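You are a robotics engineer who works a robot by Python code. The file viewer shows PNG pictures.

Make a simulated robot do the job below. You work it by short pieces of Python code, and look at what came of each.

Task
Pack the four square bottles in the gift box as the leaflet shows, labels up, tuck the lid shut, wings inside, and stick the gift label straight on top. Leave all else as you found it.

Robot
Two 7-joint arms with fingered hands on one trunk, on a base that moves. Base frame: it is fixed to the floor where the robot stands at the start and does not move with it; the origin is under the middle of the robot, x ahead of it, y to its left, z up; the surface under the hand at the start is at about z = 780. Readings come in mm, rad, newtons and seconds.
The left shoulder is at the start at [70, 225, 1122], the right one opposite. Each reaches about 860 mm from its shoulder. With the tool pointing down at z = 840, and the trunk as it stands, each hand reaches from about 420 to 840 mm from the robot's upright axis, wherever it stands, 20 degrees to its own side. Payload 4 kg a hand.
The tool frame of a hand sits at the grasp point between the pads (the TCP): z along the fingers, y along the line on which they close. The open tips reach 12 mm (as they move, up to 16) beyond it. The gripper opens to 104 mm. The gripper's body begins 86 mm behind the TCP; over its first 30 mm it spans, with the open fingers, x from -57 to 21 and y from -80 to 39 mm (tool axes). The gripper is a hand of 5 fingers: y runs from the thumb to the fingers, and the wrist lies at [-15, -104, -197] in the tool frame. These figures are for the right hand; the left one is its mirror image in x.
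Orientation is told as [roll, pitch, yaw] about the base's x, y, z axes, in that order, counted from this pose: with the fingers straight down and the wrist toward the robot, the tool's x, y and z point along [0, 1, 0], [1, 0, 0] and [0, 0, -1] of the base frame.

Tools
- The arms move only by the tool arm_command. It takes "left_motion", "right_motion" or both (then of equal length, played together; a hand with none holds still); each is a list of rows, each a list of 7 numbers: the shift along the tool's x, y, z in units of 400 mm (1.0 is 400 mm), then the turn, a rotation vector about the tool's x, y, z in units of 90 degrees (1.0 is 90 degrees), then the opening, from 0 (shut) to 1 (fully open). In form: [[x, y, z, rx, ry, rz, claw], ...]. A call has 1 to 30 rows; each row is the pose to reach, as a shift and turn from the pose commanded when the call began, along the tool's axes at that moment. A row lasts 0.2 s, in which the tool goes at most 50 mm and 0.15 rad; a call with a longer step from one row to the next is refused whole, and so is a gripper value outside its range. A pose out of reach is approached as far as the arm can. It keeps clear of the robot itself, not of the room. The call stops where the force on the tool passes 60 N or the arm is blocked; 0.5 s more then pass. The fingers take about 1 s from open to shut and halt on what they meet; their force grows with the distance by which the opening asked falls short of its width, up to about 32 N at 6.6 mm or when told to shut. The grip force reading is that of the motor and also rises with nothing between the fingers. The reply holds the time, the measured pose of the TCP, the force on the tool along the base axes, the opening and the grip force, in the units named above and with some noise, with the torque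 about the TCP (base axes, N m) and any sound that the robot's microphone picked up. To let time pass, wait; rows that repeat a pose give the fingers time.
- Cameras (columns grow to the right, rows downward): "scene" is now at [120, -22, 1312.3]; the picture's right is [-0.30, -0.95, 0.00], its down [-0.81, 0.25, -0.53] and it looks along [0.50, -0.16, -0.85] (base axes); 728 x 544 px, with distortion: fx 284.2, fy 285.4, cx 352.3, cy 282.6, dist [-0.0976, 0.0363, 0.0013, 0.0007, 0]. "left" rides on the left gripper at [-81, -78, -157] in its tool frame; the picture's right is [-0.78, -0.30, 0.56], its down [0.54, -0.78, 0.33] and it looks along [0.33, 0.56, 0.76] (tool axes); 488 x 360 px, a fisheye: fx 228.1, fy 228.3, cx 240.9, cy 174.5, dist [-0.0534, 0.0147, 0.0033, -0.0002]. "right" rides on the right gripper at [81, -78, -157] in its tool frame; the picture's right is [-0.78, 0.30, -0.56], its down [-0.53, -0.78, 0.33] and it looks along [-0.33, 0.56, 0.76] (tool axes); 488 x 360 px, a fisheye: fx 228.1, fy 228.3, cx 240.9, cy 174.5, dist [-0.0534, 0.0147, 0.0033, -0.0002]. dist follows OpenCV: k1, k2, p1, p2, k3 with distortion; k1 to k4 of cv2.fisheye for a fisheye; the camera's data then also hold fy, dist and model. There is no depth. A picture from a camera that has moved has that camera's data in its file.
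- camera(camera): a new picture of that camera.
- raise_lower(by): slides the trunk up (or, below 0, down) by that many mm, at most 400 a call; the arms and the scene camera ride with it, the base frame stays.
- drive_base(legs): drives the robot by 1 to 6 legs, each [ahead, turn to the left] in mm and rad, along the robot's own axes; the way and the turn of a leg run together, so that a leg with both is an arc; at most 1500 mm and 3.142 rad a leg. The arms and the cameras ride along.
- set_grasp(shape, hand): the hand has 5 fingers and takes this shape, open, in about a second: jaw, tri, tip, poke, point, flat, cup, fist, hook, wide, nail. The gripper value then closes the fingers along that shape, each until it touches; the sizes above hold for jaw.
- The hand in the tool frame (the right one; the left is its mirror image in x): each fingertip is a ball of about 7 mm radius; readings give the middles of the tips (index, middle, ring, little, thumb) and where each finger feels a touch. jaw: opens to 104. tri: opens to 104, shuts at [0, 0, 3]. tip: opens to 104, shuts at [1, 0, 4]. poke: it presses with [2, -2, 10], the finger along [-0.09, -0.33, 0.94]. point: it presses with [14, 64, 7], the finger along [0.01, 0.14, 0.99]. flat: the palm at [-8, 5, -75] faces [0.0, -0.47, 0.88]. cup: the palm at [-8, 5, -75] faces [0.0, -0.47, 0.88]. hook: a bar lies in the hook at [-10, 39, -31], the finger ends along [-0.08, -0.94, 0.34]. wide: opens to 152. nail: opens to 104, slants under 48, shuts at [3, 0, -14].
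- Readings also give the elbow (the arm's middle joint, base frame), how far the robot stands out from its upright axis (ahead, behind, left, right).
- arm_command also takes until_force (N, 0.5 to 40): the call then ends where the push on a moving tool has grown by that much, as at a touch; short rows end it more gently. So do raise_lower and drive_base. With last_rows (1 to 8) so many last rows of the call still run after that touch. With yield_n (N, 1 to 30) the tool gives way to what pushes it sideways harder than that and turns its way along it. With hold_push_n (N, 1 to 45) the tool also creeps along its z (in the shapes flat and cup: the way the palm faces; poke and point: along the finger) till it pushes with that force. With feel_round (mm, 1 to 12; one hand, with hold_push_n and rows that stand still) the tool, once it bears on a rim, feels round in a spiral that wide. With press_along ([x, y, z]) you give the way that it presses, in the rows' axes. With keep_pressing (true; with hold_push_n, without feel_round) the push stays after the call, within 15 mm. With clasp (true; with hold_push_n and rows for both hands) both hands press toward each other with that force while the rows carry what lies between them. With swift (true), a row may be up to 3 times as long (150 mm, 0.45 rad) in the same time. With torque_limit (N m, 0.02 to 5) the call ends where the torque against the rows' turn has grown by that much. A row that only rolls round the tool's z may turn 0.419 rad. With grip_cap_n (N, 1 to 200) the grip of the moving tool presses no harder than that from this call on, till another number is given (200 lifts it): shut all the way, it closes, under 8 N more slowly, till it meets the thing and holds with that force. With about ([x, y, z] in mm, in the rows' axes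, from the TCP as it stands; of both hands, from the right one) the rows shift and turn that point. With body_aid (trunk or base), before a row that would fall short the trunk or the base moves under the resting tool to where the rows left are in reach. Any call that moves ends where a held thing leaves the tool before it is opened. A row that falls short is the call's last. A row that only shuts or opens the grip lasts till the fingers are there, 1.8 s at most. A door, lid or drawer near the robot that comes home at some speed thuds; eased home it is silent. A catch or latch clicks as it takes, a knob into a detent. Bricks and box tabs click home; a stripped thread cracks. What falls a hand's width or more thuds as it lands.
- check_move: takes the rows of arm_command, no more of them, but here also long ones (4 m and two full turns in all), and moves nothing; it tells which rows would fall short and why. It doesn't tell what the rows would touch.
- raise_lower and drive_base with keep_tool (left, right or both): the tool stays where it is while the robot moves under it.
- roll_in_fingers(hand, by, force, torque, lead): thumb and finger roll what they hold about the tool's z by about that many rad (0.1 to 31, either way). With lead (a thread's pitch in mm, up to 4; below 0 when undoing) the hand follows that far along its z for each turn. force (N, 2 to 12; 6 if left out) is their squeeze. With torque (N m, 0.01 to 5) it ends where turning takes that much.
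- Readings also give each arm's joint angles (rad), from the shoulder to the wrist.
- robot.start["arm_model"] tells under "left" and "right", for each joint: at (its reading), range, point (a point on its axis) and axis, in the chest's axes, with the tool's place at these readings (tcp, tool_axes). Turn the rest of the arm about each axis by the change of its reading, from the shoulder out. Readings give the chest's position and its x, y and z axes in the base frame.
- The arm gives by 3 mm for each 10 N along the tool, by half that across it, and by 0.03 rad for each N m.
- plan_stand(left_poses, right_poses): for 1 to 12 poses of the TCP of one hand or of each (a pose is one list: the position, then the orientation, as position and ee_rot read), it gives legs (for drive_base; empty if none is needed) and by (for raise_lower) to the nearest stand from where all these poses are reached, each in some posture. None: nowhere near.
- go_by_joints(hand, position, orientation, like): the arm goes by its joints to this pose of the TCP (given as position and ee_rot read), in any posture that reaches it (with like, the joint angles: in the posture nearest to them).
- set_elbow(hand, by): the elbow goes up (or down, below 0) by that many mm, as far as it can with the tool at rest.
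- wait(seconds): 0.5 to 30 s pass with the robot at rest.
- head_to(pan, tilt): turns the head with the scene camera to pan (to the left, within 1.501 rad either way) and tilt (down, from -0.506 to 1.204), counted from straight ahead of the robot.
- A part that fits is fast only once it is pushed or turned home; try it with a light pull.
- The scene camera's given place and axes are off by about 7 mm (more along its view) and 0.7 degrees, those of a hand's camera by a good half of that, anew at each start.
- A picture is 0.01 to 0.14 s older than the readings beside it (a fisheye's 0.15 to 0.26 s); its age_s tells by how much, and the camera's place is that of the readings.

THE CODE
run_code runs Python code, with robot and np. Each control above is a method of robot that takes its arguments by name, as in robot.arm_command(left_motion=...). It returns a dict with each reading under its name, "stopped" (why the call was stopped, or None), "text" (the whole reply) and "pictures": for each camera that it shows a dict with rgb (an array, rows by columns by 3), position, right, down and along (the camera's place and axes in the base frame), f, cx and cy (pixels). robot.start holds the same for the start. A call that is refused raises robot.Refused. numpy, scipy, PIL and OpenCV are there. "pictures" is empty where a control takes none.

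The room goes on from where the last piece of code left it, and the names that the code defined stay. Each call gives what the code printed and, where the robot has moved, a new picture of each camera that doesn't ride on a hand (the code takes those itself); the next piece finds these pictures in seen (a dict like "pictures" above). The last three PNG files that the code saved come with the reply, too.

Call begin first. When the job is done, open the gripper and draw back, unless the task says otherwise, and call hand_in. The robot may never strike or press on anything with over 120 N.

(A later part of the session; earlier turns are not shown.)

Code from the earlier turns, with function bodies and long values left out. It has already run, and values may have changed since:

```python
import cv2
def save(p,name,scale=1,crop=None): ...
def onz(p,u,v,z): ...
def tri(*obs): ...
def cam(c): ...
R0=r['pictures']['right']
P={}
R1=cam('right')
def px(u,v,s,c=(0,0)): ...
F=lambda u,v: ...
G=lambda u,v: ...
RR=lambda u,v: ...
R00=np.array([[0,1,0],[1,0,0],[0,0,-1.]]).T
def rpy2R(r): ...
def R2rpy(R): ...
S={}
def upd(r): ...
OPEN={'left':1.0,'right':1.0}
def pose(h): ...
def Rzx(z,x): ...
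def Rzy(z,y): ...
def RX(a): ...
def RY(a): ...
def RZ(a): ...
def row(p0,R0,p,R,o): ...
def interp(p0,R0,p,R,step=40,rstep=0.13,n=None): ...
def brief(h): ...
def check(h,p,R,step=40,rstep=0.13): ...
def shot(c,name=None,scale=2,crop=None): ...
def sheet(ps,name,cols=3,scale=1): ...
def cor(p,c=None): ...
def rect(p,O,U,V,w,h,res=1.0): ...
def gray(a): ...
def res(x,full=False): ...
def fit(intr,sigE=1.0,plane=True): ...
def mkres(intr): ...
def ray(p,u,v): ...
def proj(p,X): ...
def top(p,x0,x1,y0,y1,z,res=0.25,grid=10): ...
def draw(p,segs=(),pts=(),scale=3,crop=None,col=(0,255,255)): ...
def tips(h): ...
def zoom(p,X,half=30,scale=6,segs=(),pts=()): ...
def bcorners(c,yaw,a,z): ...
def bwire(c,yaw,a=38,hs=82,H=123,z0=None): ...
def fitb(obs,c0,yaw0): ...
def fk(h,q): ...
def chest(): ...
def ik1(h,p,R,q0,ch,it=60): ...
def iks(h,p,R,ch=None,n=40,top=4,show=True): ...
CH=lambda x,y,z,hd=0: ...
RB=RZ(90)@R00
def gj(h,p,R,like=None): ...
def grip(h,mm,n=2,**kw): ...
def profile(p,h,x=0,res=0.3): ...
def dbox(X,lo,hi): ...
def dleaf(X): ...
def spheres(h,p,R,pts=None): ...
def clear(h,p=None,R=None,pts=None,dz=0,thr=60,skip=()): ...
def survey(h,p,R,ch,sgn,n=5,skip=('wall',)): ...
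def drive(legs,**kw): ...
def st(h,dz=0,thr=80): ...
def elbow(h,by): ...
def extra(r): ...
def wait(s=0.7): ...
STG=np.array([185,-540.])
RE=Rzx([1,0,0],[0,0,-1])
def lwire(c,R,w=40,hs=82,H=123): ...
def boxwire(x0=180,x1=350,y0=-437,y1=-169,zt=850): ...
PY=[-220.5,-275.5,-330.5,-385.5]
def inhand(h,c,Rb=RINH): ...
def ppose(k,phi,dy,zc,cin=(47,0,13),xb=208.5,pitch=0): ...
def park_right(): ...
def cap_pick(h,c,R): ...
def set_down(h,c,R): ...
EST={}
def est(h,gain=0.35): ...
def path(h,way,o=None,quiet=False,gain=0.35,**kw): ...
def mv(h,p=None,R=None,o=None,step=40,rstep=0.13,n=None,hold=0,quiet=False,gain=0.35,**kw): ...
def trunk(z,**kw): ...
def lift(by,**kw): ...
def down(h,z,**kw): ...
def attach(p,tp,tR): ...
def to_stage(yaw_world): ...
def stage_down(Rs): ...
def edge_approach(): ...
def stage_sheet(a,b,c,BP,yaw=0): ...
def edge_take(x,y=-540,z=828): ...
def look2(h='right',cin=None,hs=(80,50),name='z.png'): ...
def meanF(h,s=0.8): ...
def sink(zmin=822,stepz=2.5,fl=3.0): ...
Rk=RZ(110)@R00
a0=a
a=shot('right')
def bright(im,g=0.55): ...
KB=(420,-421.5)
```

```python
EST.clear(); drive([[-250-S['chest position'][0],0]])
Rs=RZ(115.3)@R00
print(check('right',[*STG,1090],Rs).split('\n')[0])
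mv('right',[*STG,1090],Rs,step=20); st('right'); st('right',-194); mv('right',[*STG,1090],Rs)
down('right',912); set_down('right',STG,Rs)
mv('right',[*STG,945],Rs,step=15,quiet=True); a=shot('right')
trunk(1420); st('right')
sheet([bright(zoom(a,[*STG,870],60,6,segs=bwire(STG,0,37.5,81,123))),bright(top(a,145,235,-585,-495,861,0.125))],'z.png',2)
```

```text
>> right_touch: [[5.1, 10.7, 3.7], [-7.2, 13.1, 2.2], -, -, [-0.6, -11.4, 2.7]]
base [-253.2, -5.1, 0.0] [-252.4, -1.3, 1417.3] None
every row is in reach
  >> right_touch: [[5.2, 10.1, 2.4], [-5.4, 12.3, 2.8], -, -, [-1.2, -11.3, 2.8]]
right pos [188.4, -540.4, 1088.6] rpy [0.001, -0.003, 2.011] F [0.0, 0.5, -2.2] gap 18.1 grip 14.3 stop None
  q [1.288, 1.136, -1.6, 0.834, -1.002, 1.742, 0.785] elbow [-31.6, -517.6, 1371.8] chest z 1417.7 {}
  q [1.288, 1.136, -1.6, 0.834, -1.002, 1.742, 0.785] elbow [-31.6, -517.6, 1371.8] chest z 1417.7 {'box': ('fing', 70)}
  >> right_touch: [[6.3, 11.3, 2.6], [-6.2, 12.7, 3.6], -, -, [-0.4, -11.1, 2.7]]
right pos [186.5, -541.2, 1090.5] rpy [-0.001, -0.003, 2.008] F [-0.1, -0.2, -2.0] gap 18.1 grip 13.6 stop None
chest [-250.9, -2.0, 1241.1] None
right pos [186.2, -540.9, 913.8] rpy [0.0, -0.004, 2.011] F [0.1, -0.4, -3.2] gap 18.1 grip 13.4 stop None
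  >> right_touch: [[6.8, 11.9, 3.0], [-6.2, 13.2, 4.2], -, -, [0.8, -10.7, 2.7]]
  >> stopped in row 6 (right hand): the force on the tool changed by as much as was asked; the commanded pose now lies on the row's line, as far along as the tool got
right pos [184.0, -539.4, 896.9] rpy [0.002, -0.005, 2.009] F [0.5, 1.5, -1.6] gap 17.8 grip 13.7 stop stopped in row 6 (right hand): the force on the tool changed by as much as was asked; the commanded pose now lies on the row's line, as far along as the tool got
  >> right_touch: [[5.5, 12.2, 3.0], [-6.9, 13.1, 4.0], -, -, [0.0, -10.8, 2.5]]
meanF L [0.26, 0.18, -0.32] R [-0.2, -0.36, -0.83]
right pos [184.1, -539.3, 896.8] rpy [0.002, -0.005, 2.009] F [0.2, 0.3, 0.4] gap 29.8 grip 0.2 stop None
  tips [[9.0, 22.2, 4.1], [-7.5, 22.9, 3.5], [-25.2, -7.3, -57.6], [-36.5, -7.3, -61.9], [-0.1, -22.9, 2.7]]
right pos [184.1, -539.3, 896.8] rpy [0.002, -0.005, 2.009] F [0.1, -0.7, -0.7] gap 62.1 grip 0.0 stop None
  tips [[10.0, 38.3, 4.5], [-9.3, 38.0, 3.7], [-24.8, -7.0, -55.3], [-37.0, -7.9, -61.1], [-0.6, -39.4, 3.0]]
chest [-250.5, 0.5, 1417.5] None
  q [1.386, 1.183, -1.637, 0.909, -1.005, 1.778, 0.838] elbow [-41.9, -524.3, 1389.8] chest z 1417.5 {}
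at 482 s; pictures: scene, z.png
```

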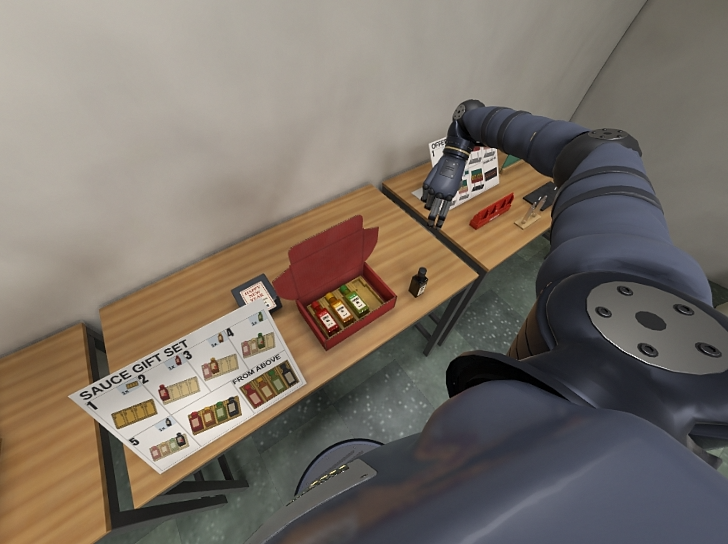

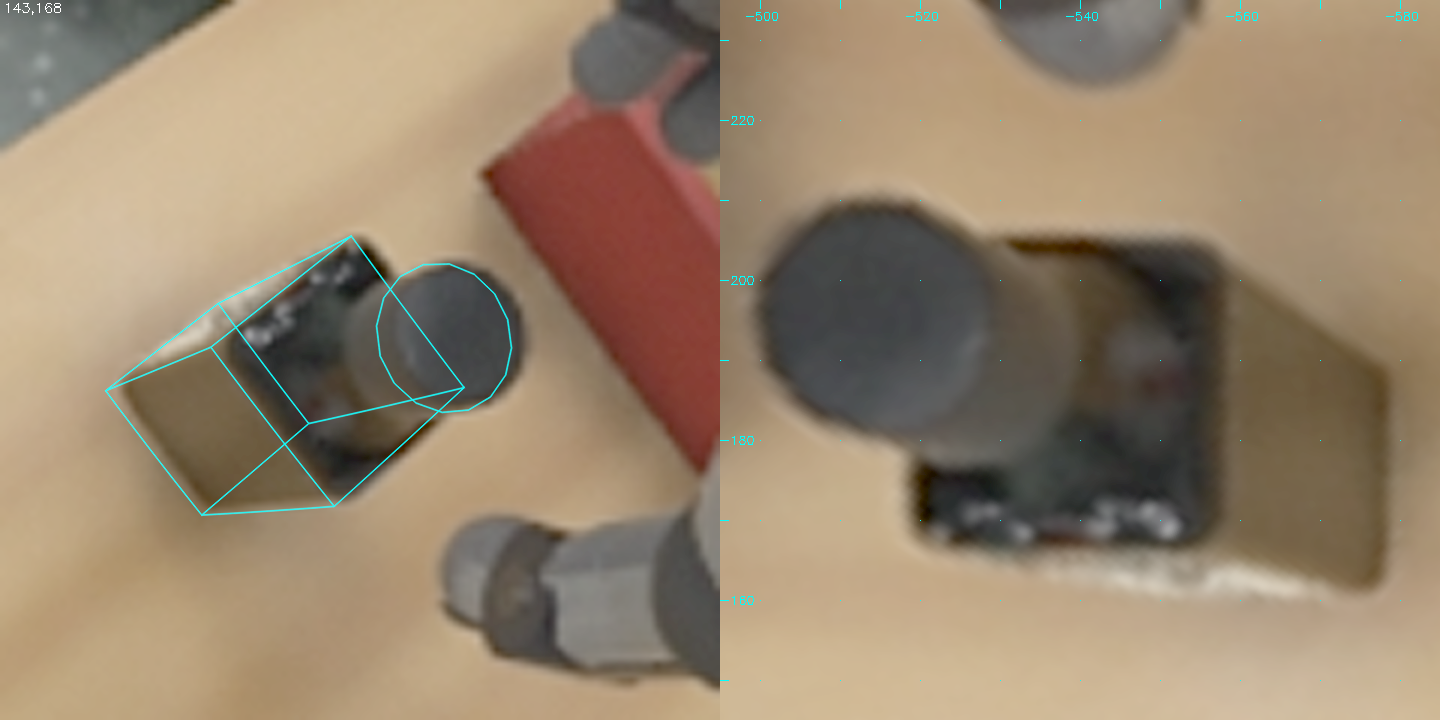

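```python
mv('right',[170,-480,1180],RB); st('right')
try:
    b,c=edge_approach()
    stage_sheet(a,b,c,np.array([186,-538.5]))
except Exception as e: print(e)
```

```text
right pos [169.7, -481.1, 1180.1] rpy [-0.002, 0.008, 1.57] F [0.1, 0.1, -0.5] gap 62.1 grip 0.2 stop None
  q [1.456, 1.454, -1.559, 1.414, -0.929, 1.511, 1.473] elbow [-122.4, -549.6, 1412.6] chest z 1417.6 {}
right pos [110.0, -540.3, 1110.5] rpy [-1.573, -0.002, 1.569] F [-0.7, -0.3, 0.2] gap 62.5 grip 0.1 stop None
  q [0.679, 1.585, -1.937, 1.361, 0.867, 1.468, -1.204] elbow [-180.6, -553.8, 1405.4]
right pos [110.2, -540.3, 1110.9] rpy [-1.573, -0.004, 1.571] F [-0.4, -0.4, -0.3] gap 67.3 grip 0.1 stop None
  tips [[9.1, 40.0, 3.8], [-9.4, 39.7, 3.7], [-24.8, -7.0, -55.3], [-37.0, -7.9, -61.1], [0.9, -41.3, 2.7]]
chest [-250.8, -0.5, 1150.1] None
right pos [109.8, -540.2, 833.7] rpy [-1.573, -0.004, 1.571] F [-0.4, -0.3, -0.3] gap 67.3 grip 0.1 stop None
  q [0.707, 1.578, -1.97, 1.353, 0.869, 1.473, -1.204] elbow [-177.6, -556.3, 1132.5] chest z 1150.1 {'table': ('thumb', 40)}
  q [2.381, 1.532, -1.915, 2.468, 1.431, -1.452, 0.946] elbow [-156.2, 554.6, 1171.4] chest z 1150.1 {}
right pos [141.2, -540.2, 828.7] rpy [-1.568, 0.003, 1.57] F [-0.7, 0.6, -0.2] gap 67.3 grip 0.1 stop None
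right pos [140.4, -539.9, 827.9] rpy [-1.568, 0.003, 1.57] F [0.6, 0.4, -0.1] gap 67.3 grip 0.0 stop None
at 494 s; pictures: scene, z.png
```

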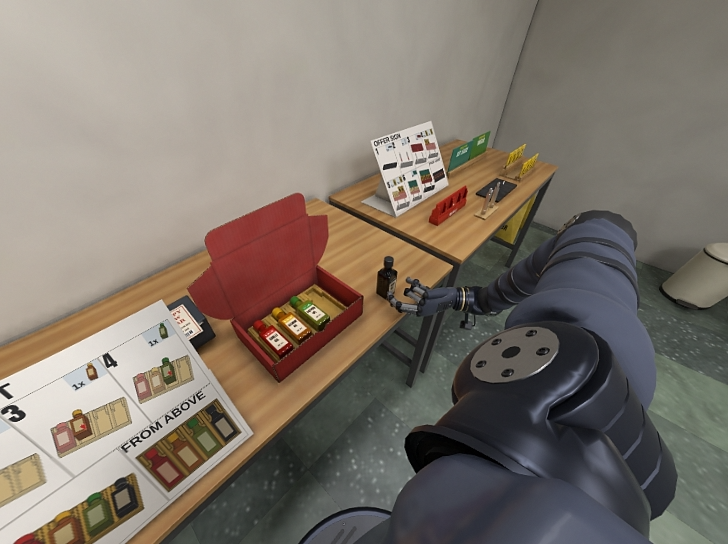

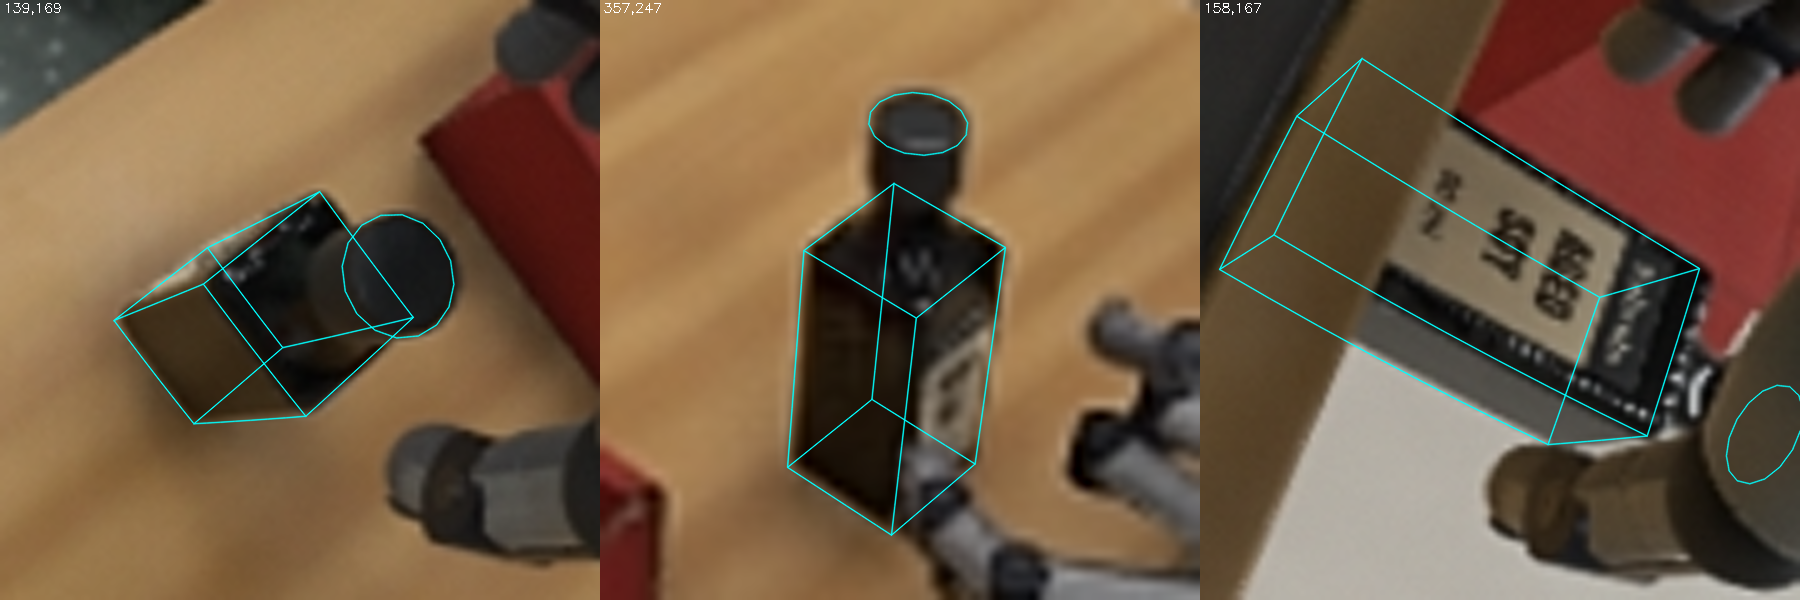

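```python
mv('right',[145,-538.5,840],RE)
edge_take(172.5,-538.5,840)
CIN=(57.5,0,14)
p,R=ppose(3,-12,2,880,CIN,xb=205.5,pitch=17); print(p,check('right',p,R).split('\n')[0])
mv('right',p,R,step=15,rstep=0.08); st('right'); mv('right',p,R)
print('final z',p[2]-880+807.5)
down('right',866)
a,b=look2(cin=CIN)
```

```text
right pos [145.2, -538.0, 839.9] rpy [-1.566, 0.005, 1.569] F [0.4, -0.8, -0.1] gap 67.3 grip 0.0 stop None
right pos [173.4, -537.6, 841.4] rpy [-1.573, -0.004, 1.57] F [-0.4, -0.5, 0.8] gap 67.3 grip 0.2 stop None
right pos [173.0, -537.8, 841.1] rpy [-1.573, -0.004, 1.57] F [0.9, -0.3, -0.3] gap 46.5 grip 0.1 stop None
  tips [[8.8, 29.6, 4.1], [-7.4, 30.4, 3.3], [-25.6, -8.2, -54.9], [-35.9, -7.4, -62.5], [0.1, -30.1, 3.3]]
  >> right_touch: [[8.7, 20.6, 3.8], [-8.4, 18.9, 3.0], -, -, [0.2, -20.1, 2.9]]
right pos [173.0, -537.7, 841.3] rpy [-1.573, -0.004, 1.57] F [-0.2, -0.3, 0.6] gap 34.7 grip 16.1 stop None
  tips [[9.0, 24.9, 3.7], [-7.9, 24.6, 3.4], [-24.9, -6.2, -63.2], [-35.9, -7.3, -68.2], [-0.8, -25.3, 2.9]]
  >> right_touch: [[8.6, 20.3, 3.4], [-8.2, 20.1, 3.2], -, -, [1.2, -20.0, 2.7]]
right pos [174.5, -540.2, 849.9] rpy [-1.573, -0.003, 1.569] F [0.4, -0.9, -2.2] gap 34.7 grip 16.4 stop None
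  >> right_touch: [[8.9, 20.5, 3.7], [-8.2, 19.9, 3.2], -, -, [0.6, -19.9, 2.8]]
meanF L [-0.26, -0.17, -0.22] R [0.37, 0.0, -2.11]
chest [-250.4, -1.9, 1196.0] None
  >> right_touch: [[9.6, 20.3, 4.2], [-9.1, 19.8, 3.0], -, -, [0.2, -20.0, 2.3]]
right pos [220.4, -470.1, 958.4] rpy [0.001, 0.006, 1.573] F [-0.2, 0.2, -0.5] gap 34.7 grip 15.7 stop None
  q [0.756, 1.127, -0.45, 1.25, -1.337, 1.812, 1.614] elbow [-64.8, -522.7, 1100.4] chest z 1195.6 {'lid': ('fing3', 71)}
[ 256.394 -377.221  909.54 ] every row is in reach
  >> right_touch: [[9.1, 20.3, 4.3], [-9.0, 20.5, 3.7], -, -, [-0.2, -20.4, 2.5]]
right pos [255.8, -376.5, 909.2] rpy [-0.294, 0.209, 1.57] F [0.1, -0.1, -2.0] gap 34.7 grip 16.4 stop None
  q [0.562, 1.117, -0.482, 1.698, -1.588, 1.361, 1.763] elbow [-87.7, -518.2, 1074.9] chest z 1195.6 {'lid': ('fing3', 48), 'box': ('fing', 38)}
  >> right_touch: [[8.8, 19.9, 4.5], [-8.9, 20.7, 3.6], -, -, [0.2, -20.1, 2.8]]
right pos [254.7, -375.7, 909.1] rpy [-0.294, 0.208, 1.57] F [0.9, 0.7, -1.9] gap 34.7 grip 15.9 stop None
final z 837.0397050226953
chest [-252.0, -1.6, 1152.9] None
right pos [256.2, -377.6, 866.9] rpy [-0.294, 0.208, 1.57] F [0.2, -0.8, -2.3] gap 34.0 grip 15.9 stop None
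at 512 s; pictures: scene, z.png
```

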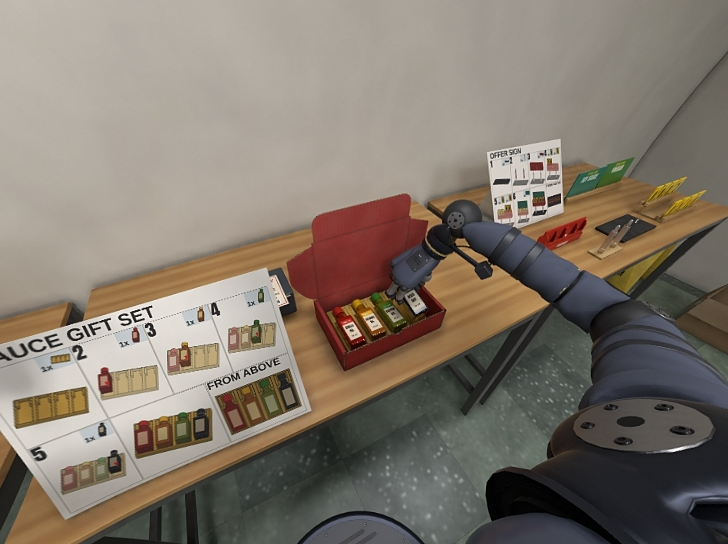

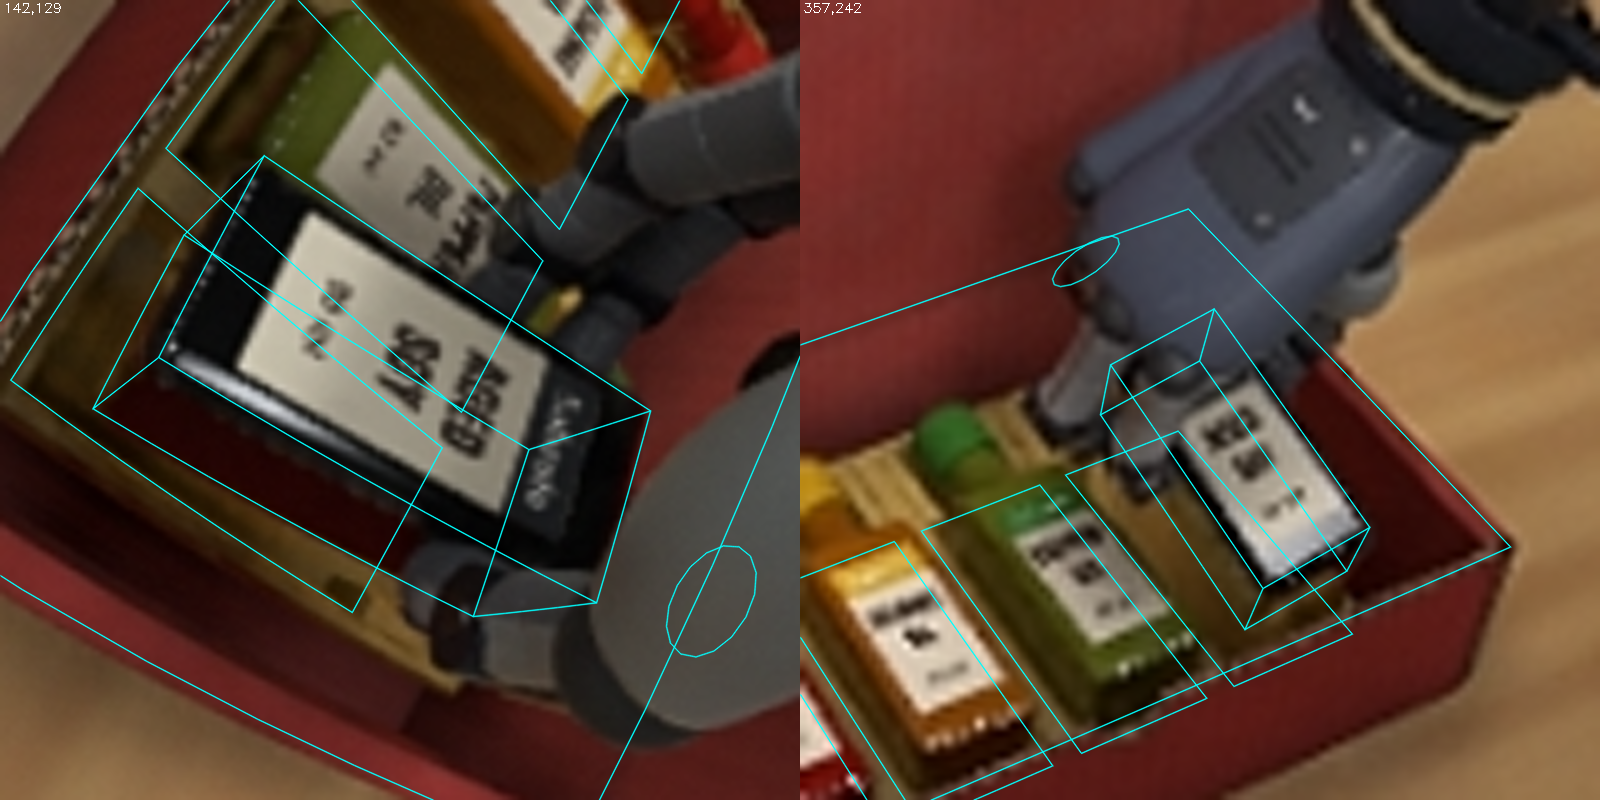

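```python
R=RY(-17)@RX(-12)@RB; CIN=(57,0,14)
pf=np.array([205.5,PY[3]+1.5,807.5])-R@np.array(CIN); print(pf)
mv('right',[pf[0],pf[1],866],R,step=3,rstep=0.03); mv('right',[pf[0],pf[1],866],R)
lift(-14,until_force=3); brief('right')
sink(zmin=837.5,fl=2.5)
print(S['text'].split('right_touch')[1].split('\n')[0])
a,b=look2(cin=CIN)
```

```text
[ 256.006 -381.089  837.261]
  >> right_touch: [[9.8, 20.3, 4.1], [-8.4, 19.8, 3.0], -, -, [0.1, -19.6, 3.1]]
right pos [254.5, -381.6, 864.7] rpy [-0.303, 0.206, 1.516] F [-0.1, 0.6, -2.6] gap 34.0 grip 15.9 stop None
  >> right_touch: [[10.2, 19.2, 3.7], [-8.8, 20.5, 2.6], -, -, [-0.1, -20.2, 2.7]]
right pos [256.1, -380.2, 866.0] rpy [-0.303, 0.206, 1.516] F [-0.1, -0.3, -0.7] gap 34.0 grip 15.7 stop None
chest [-250.1, -1.5, 1141.5] None
right pos [256.0, -380.5, 853.4] rpy [-0.303, 0.205, 1.507] F [0.2, -0.5, -1.7] gap 34.2 grip 15.6 stop None
chest [-251.8, -1.6, 1138.1] None
[255.3, -380.9, 849.0] [-0.29 -0.03 -2.1 ]
chest [-250.3, -1.4, 1135.0] None
[255.1, -380.5, 846.5] [-0.2  -0.17 -2.27]
chest [-250.2, -1.3, 1135.1] None
[254.7, -381.4, 843.2] [ 0.01  0.04 -1.96]
chest [-250.6, -1.2, 1131.6] None
[255.2, -382.0, 841.4] [ 0.41 -0.31 -1.78]
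chest [-250.4, -1.6, 1127.8] None
[255.8, -381.0, 838.8] [ 1.85 -0.46 -0.37]
chest [-251.4, -1.1, 1125.4] None
[256.9, -381.0, 838.6] [ 2.46 -1.09  0.94]
: [[9.7, 20.0, 4.0], [-9.5, 20.3, 3.2], -, -, [-0.3, -20.4, 3.1]]
at 523 s; pictures: scene, z.png
```

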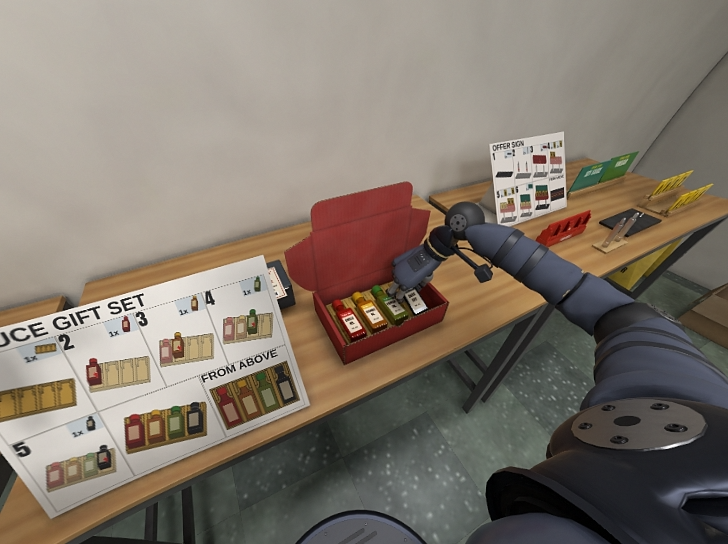

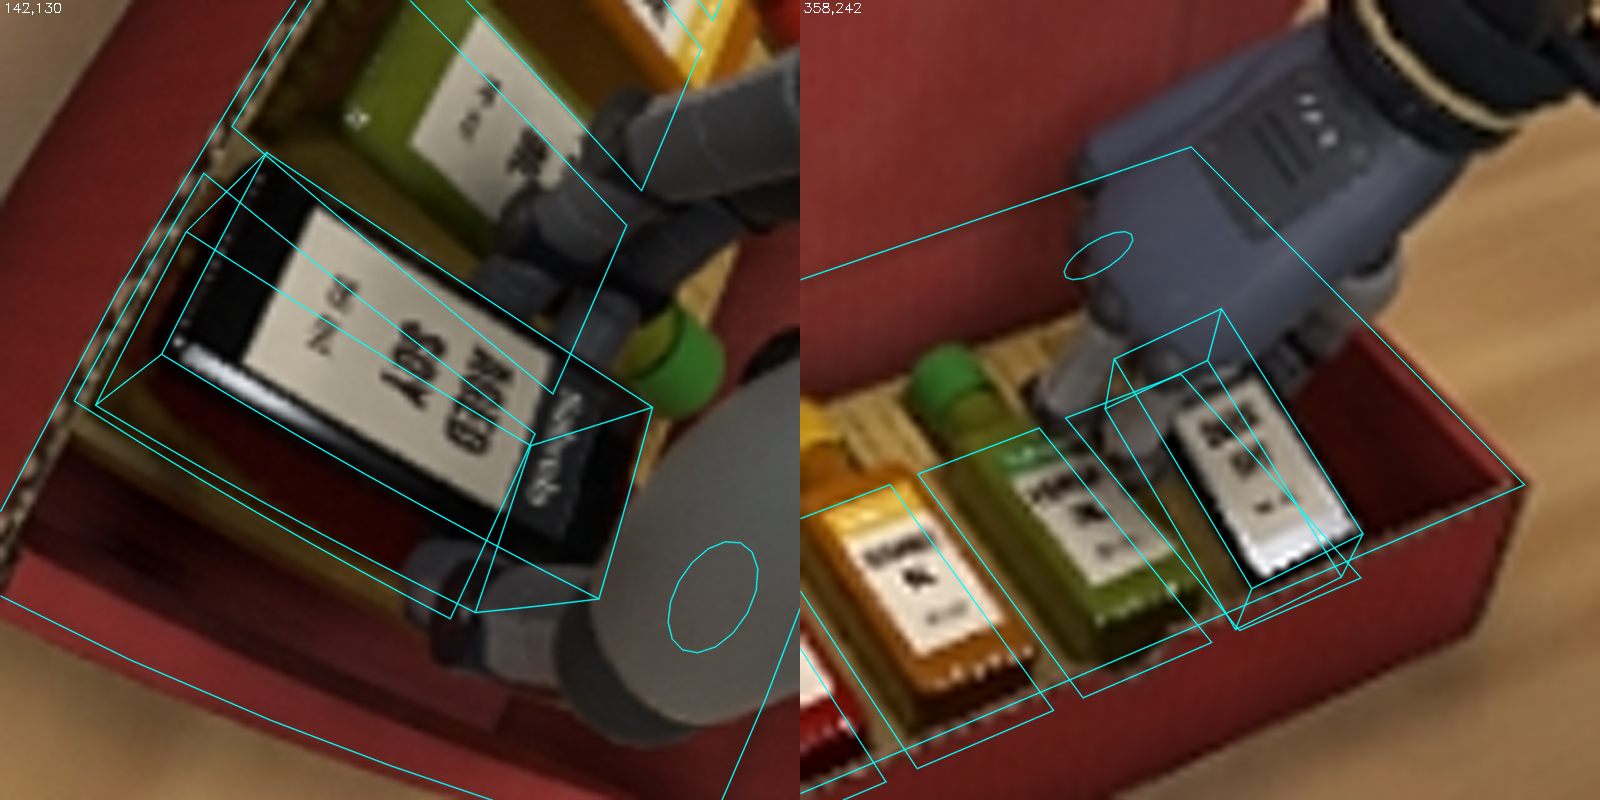

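```python
lift(1.0)
grip('right',43,n=3)
a,b=look2(name='z0.png')
lift(90); brief('right')
mv('right',[215,-330,990],RB)
a=shot('right'); b=shot('scene')
sheet([top(p,170,360,-450,-160,824,0.35) for p in (a,b)],'z.png',2)
```

```text
chest [-251.6, -1.1, 1125.4] None
  >> right_touch: [[9.6, 35.8, 5.5], -, -, -, -]
right pos [256.8, -381.6, 838.0] rpy [-0.303, 0.203, 1.506] F [-0.3, -3.5, 2.3] gap 41.6 grip 0.0 stop None
  tips [[9.6, 27.5, 2.5], [-9.1, 27.3, 3.4], [-25.1, -3.9, -65.8], [-36.5, -5.2, -71.3], [-0.9, -29.2, 2.9]]
chest [-250.4, 0.3, 1212.4] None
right pos [254.9, -380.6, 927.1] rpy [-0.302, 0.203, 1.506] F [0.8, -0.4, -0.2] gap 43.3 grip 0.0 stop None
right pos [214.0, -329.2, 989.8] rpy [-0.005, 0.006, 1.577] F [-0.3, 0.8, -0.2] gap 43.3 grip 0.0 stop None
at 528 s; pictures: scene, z0.png, z.png
```

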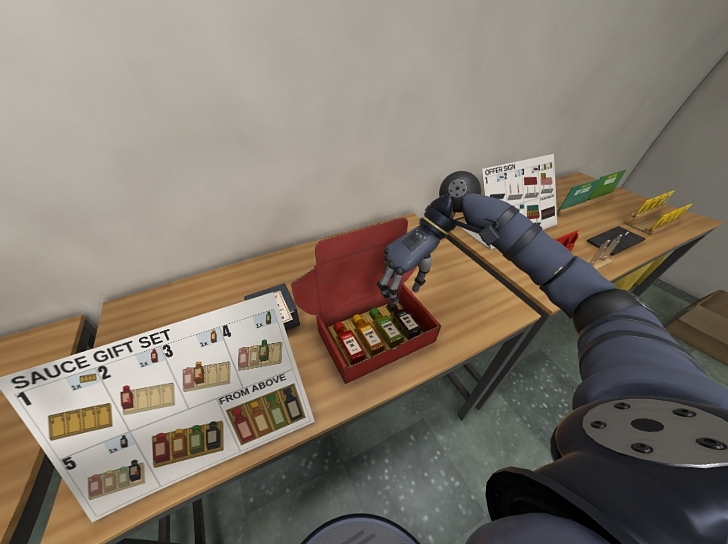

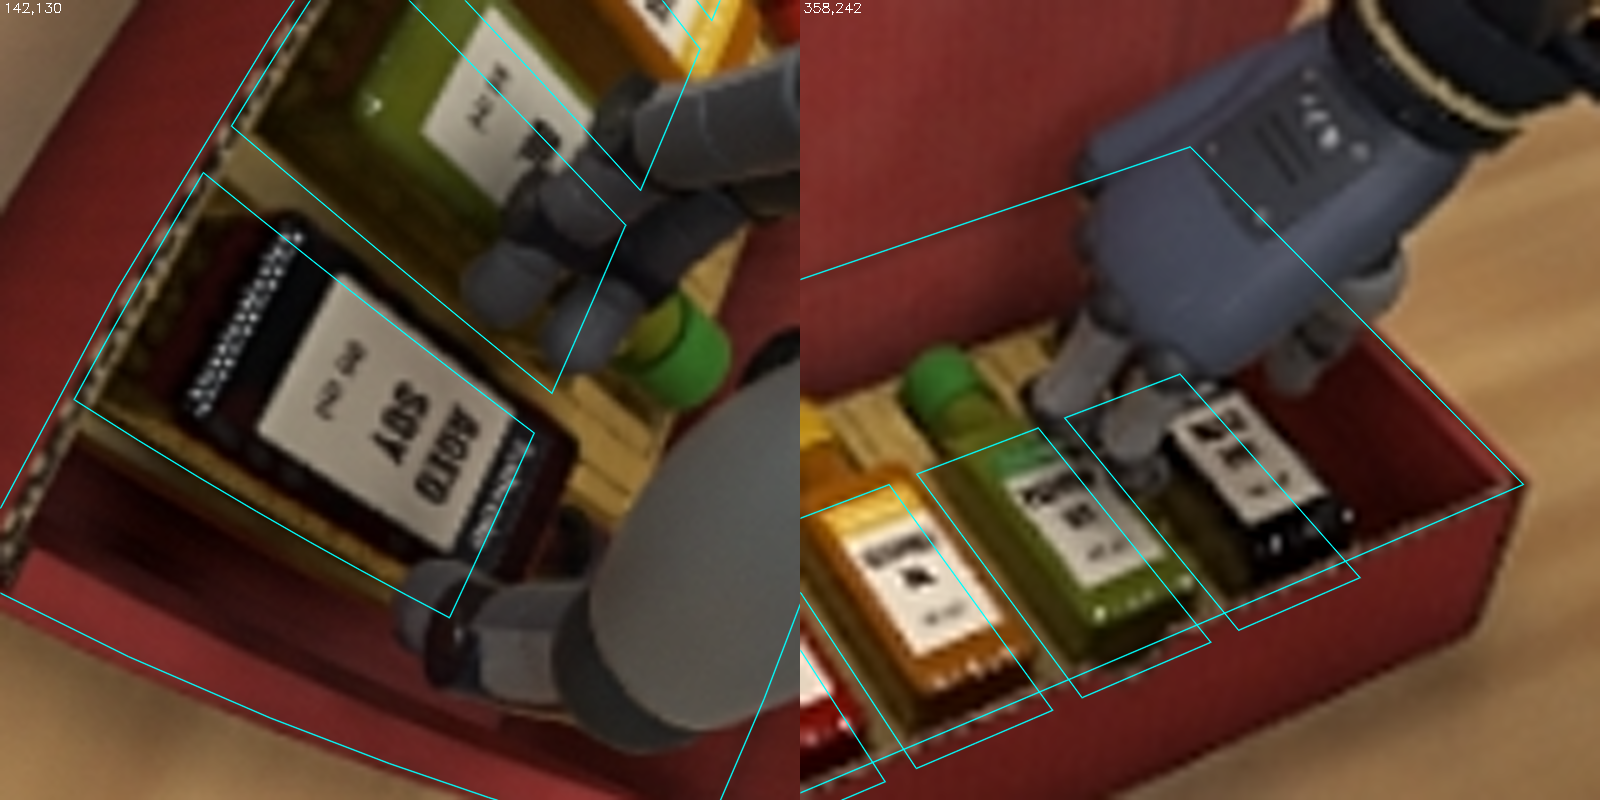

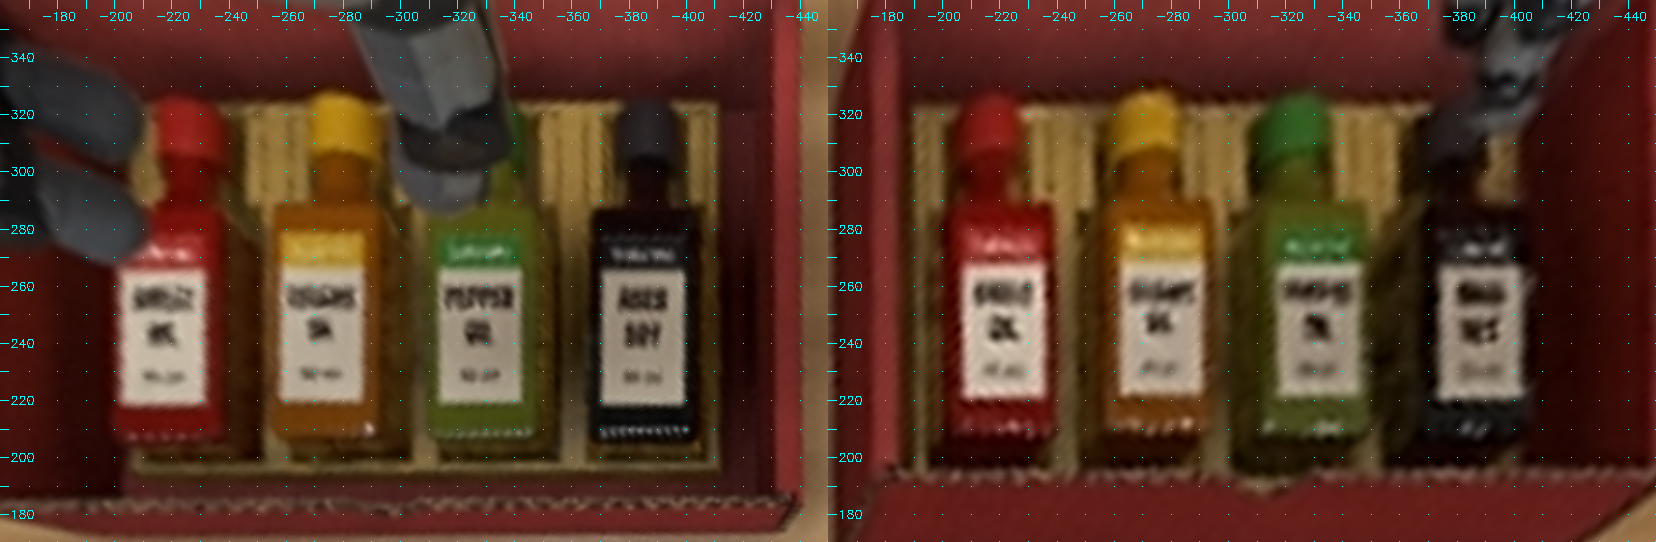

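```python
def front(p,y0,y1,z0,z1,x,res=0.3):
    im=rect(cor(p),[x,y1,z1],[0,-1,0],[0,0,-1],y1-y0,z1-z0,res).copy()
    for z in np.arange(np.ceil(z0/10)*10,z1,10):
        v=int(round((z1-z)/res))
        if z%20==0: cv2.putText(im,str(int(z)),(2,v+4),0,0.4,(0,255,255),1)
        for y in np.arange(np.ceil(y0/10)*10,y1,10): im[min(v,im.shape[0]-1),min(int(round((y1-y)/res)),im.shape[1]-1)]=(0,255,255)
    for y in np.arange(np.ceil(y0/20)*20,y1,20): cv2.putText(im,str(int(y)),(int((y1-y)/res)-16,12),0,0.4,(0,255,255),1)
    return im
mv('right',[130,-520,1050],RB)
upd(robot.head_to(pan=-0.5,tilt=0.65)); b=shot('scene')
sheet([bright(front(p,-500,-100,830,1095,349),0.7) for p in (b,P['f'])],'z.png',1)
```

```text
right pos [131.0, -521.5, 1051.1] rpy [-0.004, -0.005, 1.568] F [0.6, -0.6, -0.3] gap 43.3 grip 0.1 stop None
at 531 s; pictures: scene, z.png
```

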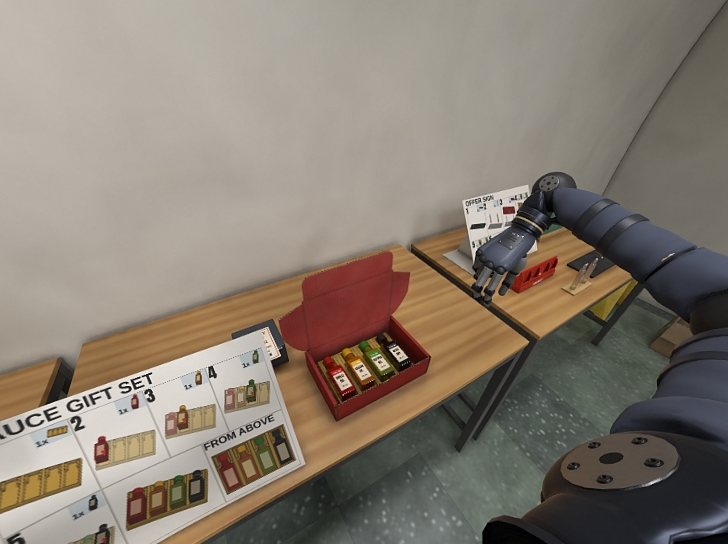

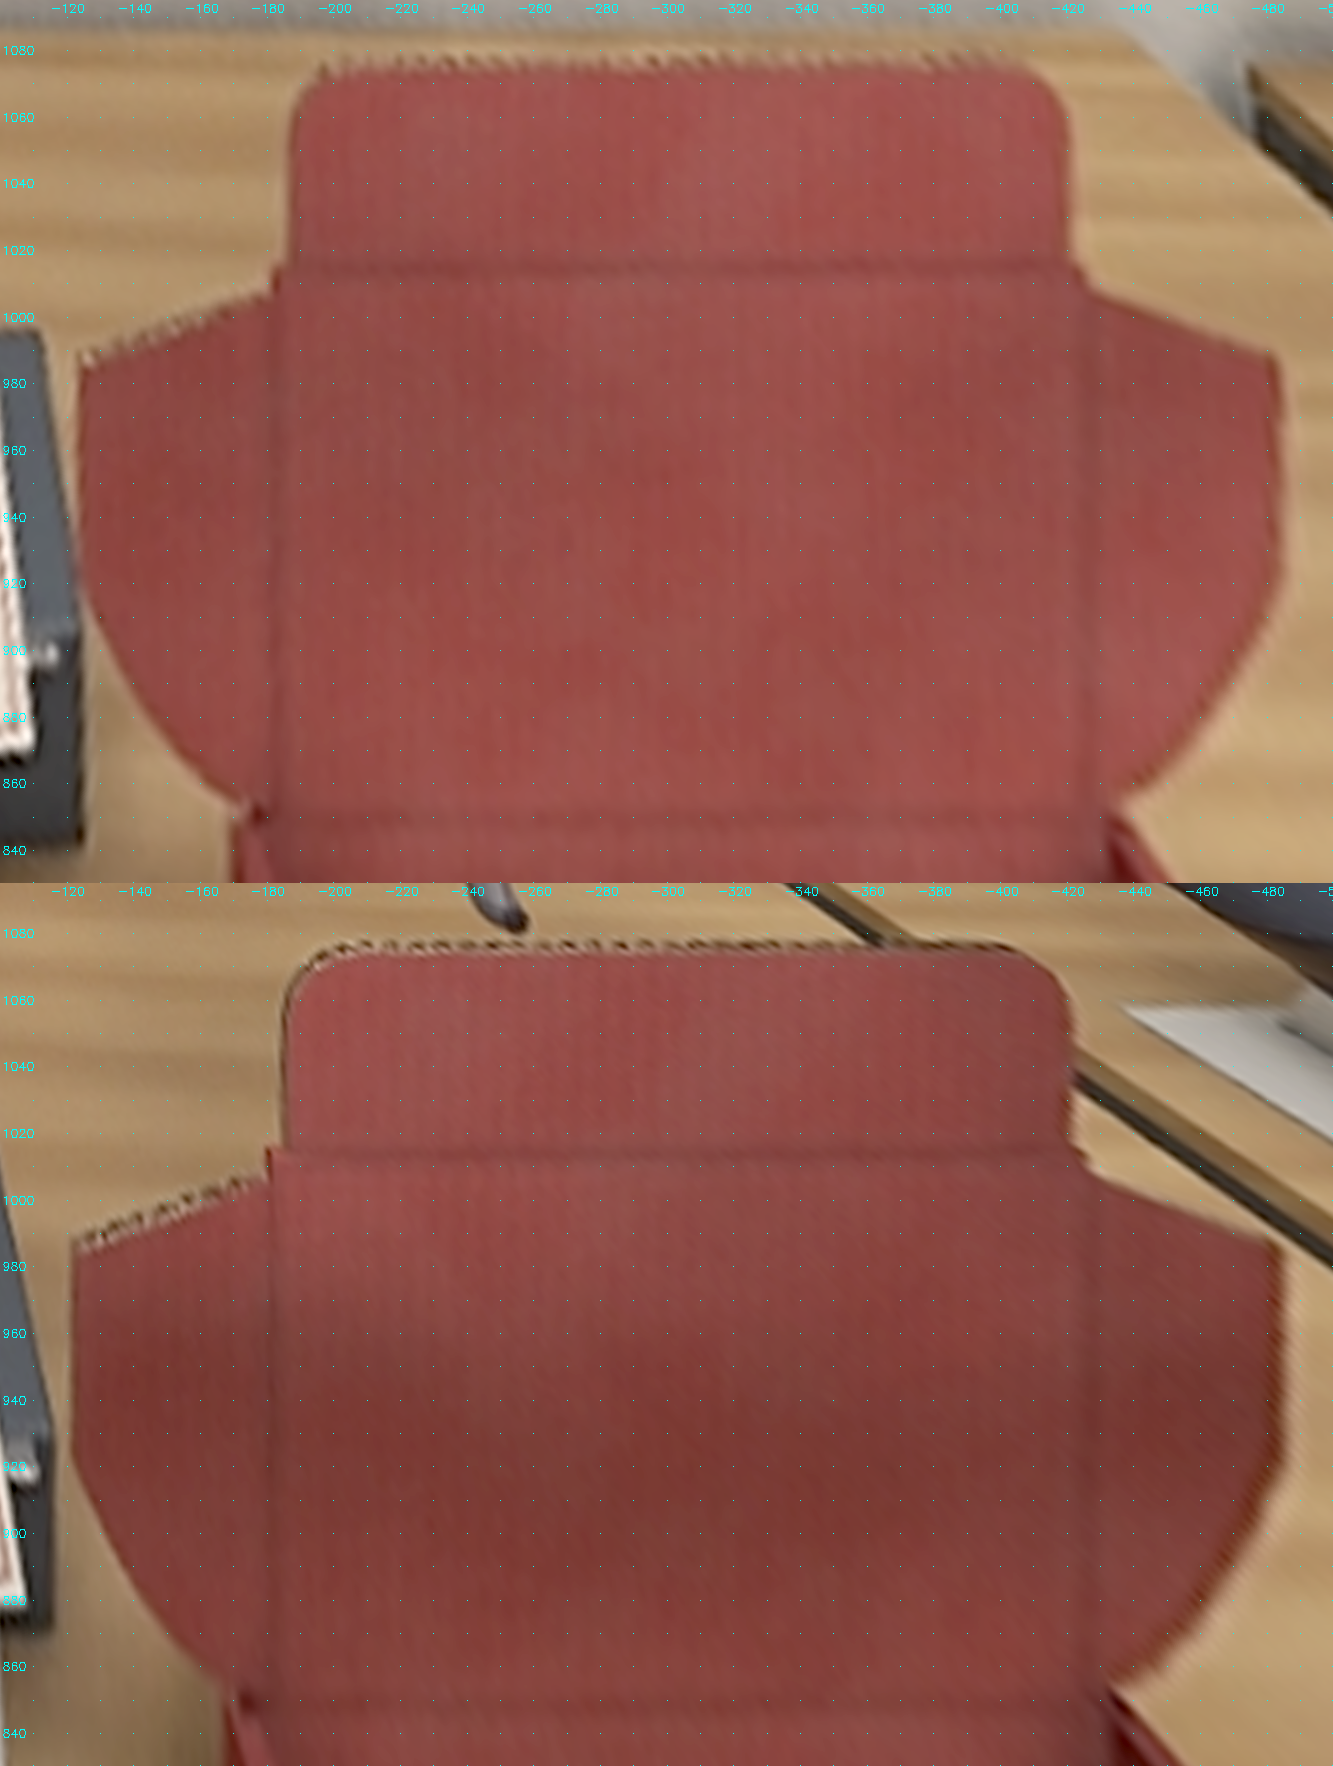

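```python
trunk(1420); EST.clear()
mv('right',[130,-450,1280],RB); st('right'); st('left')
# left hand a little nearer for the turn
EST.clear()
import math
c=np.array(S['robot x, y, heading']); dx,dy=-150-c[0],-303-c[1]; hd=math.atan2(dy,dx); print(hd,np.hypot(dx,dy))
drive([[0,hd-c[2]],[float(np.hypot(dx,dy)),0]])
drive([[0,-S['robot x, y, heading'][2]]])
upd(robot.head_to(pan=0,tilt=0.95)); st('right'); st('left'); brief('right'); brief('left')
```

```text
chest [-251.0, -1.8, 1422.7] None
right pos [128.6, -450.4, 1280.2] rpy [-0.001, -0.004, 1.577] F [-0.3, 0.0, -0.1] gap 43.3 grip 0.0 stop None
  q [0.396, 1.585, -0.241, 1.644, -0.897, 1.653, 1.716] elbow [-162.1, -557.5, 1428.6] chest z 1422.4 {}
  q [2.423, 1.527, -1.944, 2.463, 1.442, -1.457, 0.944] elbow [-154.6, 552.0, 1441.3] chest z 1422.4 {}
-1.2377133922259282 315.3309531270281
base [-148.1, -301.2, -1.245] [-151.2, -295.9, 1422.0] None
base [-148.2, -296.9, -0.005] [-149.5, -298.6, 1422.4] None
  q [0.393, 1.583, -0.236, 1.644, -0.897, 1.655, 1.717] elbow [-62.3, -851.4, 1427.1] chest z 1422.4 {}
  q [2.419, 1.529, -1.941, 2.463, 1.442, -1.457, 0.944] elbow [-51.3, 255.2, 1441.4] chest z 1422.4 {}
right pos [227.0, -747.9, 1280.9] rpy [0.001, -0.005, 1.574] F [0.8, -0.4, 0.7] gap 43.3 grip 0.0 stop None
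left pos [233.2, 0.2, 1334.5] rpy [-0.003, -0.003, 0.0] F [0.3, 0.1, 0.2] gap 60.2 grip 0.1 stop None
at 546 s; pictures: scene
```

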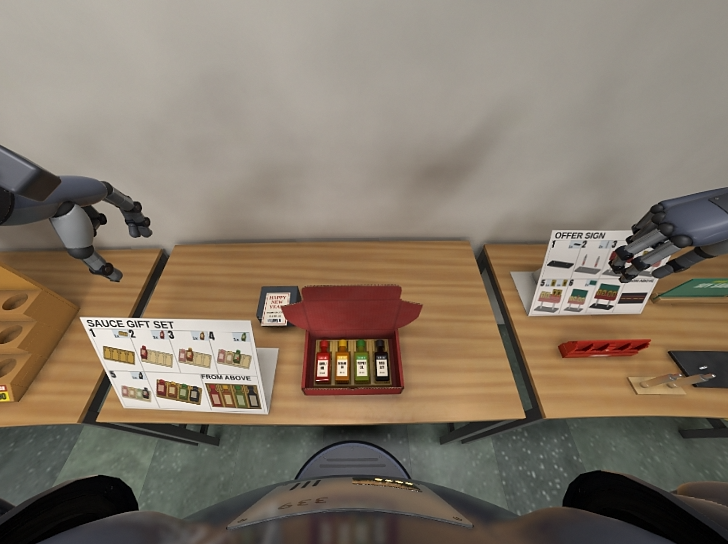

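```python
HX,HZ=349.,850.; YL,YR=-181.5,-426.; LL=164.5
def lidframe(al):
    a=np.radians(al); return np.array([-np.cos(a),0,np.sin(a)]),np.array([-np.sin(a),0,-np.cos(a)])  # along lid, inward normal
def wingpt(side,al,th,s,r,off=0):
    """side=+1 left, -1 right; s along the lid from the hinge, r out from the crease, off outside"""
    e,n=lidframe(al); t=np.radians(th); y=np.array([0,side,0.])
    return np.array([HX,YL if side>0 else YR,HZ])+s*e+r*(np.cos(t)*y+np.sin(t)*n)+off*(np.sin(t)*y-np.cos(t)*n)
def flappt(al,th,r,y,off=0):
    e,n=lidframe(al); t=np.radians(th)
    return np.array([HX,y,HZ])+LL*e+r*(np.cos(t)*e+np.sin(t)*n)+off*(np.sin(t)*e-np.cos(t)*n)
WO=[(157,0),(136,59),(72,59),(48,50),(28,36),(12,20),(3,6),(0,0)]
def lidwire(al,wl,wr,fl):
    s=[[wingpt(1,al,0,0,0),wingpt(1,al,0,LL,0),wingpt(-1,al,0,LL,0),wingpt(-1,al,0,0,0),wingpt(1,al,0,0,0)]]
    s+=[[wingpt(sd,al,th,a,b) for a,b in WO] for sd,th in ((1,wl),(-1,wr))]
    s.append([flappt(al,fl,r,y) for r,y in ((0,-186),(44,-186),(56,-191),(60,-202),(60,-405),(56,-416),(44,-421),(0,-421))])
    s.append([[181,-437.5,850],[349,-437.5,850],[349,-169.5,850],[181,-169.5,850],[181,-437.5,850]])
    return s
def shape(h,s):
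    r=upd(robot.set_grasp(shape=s,hand=h)); OPEN[h]=1.0; extra(r); print(S[h+'_fingertips'],S[h+'_finger_gap'])
shape('right','point')
trunk(1290); st('left')
TIP=np.array(S['right_fingertips'][0])
Rw=RY(8)@RB
def tipto(h,X,R,tip=None,**kw):
    t=np.array(S[h+'_fingertips'][0] if tip is None else tip); return mv(h,np.array(X)-R@t,R,**kw)
X=np.array([378,-474,1040.]); print(check('right',X-Rw@TIP,Rw))
tipto('right',X,Rw,TIP); st('right'); st('right',-105)
b=shot('scene'); a=shot('right')
sheet([zoom(b,[300,-303,930],120,3,segs=lidwire(90,0,0,0),pts=tips('right')),zoom(a,X,120,3,segs=lidwire(90,0,0,0),pts=tips('right'))],'z.png',2)
```

```text
[[14.4, 63.2, -1.4], [-9.4, -8.1, -52.4], [-24.8, -10.1, -57.2], [-39.0, -11.2, -61.5], [19.9, 32.6, -28.7]] 0.0
chest [-149.6, -299.1, 1291.3] None
  q [2.426, 1.529, -1.953, 2.464, 1.438, -1.454, 0.946] elbow [-51.7, 255.5, 1306.8] chest z 1291.3 {}
every row is in reach
right fingertips at the last pose, as now bent (base frame): [[379.0, -474.0, 1039.0], [411.0, -544.0, 1093.0], [426.0, -547.0, 1096.0], [439.0, -547.0, 1098.0], [379.0, -506.0, 1066.0]]
right pos [391.5, -536.8, 1039.5] rpy [0.142, 0.002, 1.569] F [-0.2, -0.2, 0.1] gap 96.0 grip 0.1 stop None
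  q [0.953, 0.667, -0.656, 1.314, -1.527, 1.726, 2.096] elbow [146.4, -719.8, 1155.2] chest z 1293.6 {'lid': ('fing', 43)}
  q [0.953, 0.667, -0.656, 1.314, -1.527, 1.726, 2.096] elbow [146.4, -719.8, 1155.2] chest z 1293.6 {'lid': ('fing', 28)}
at 552 s; pictures: scene, z.png
```

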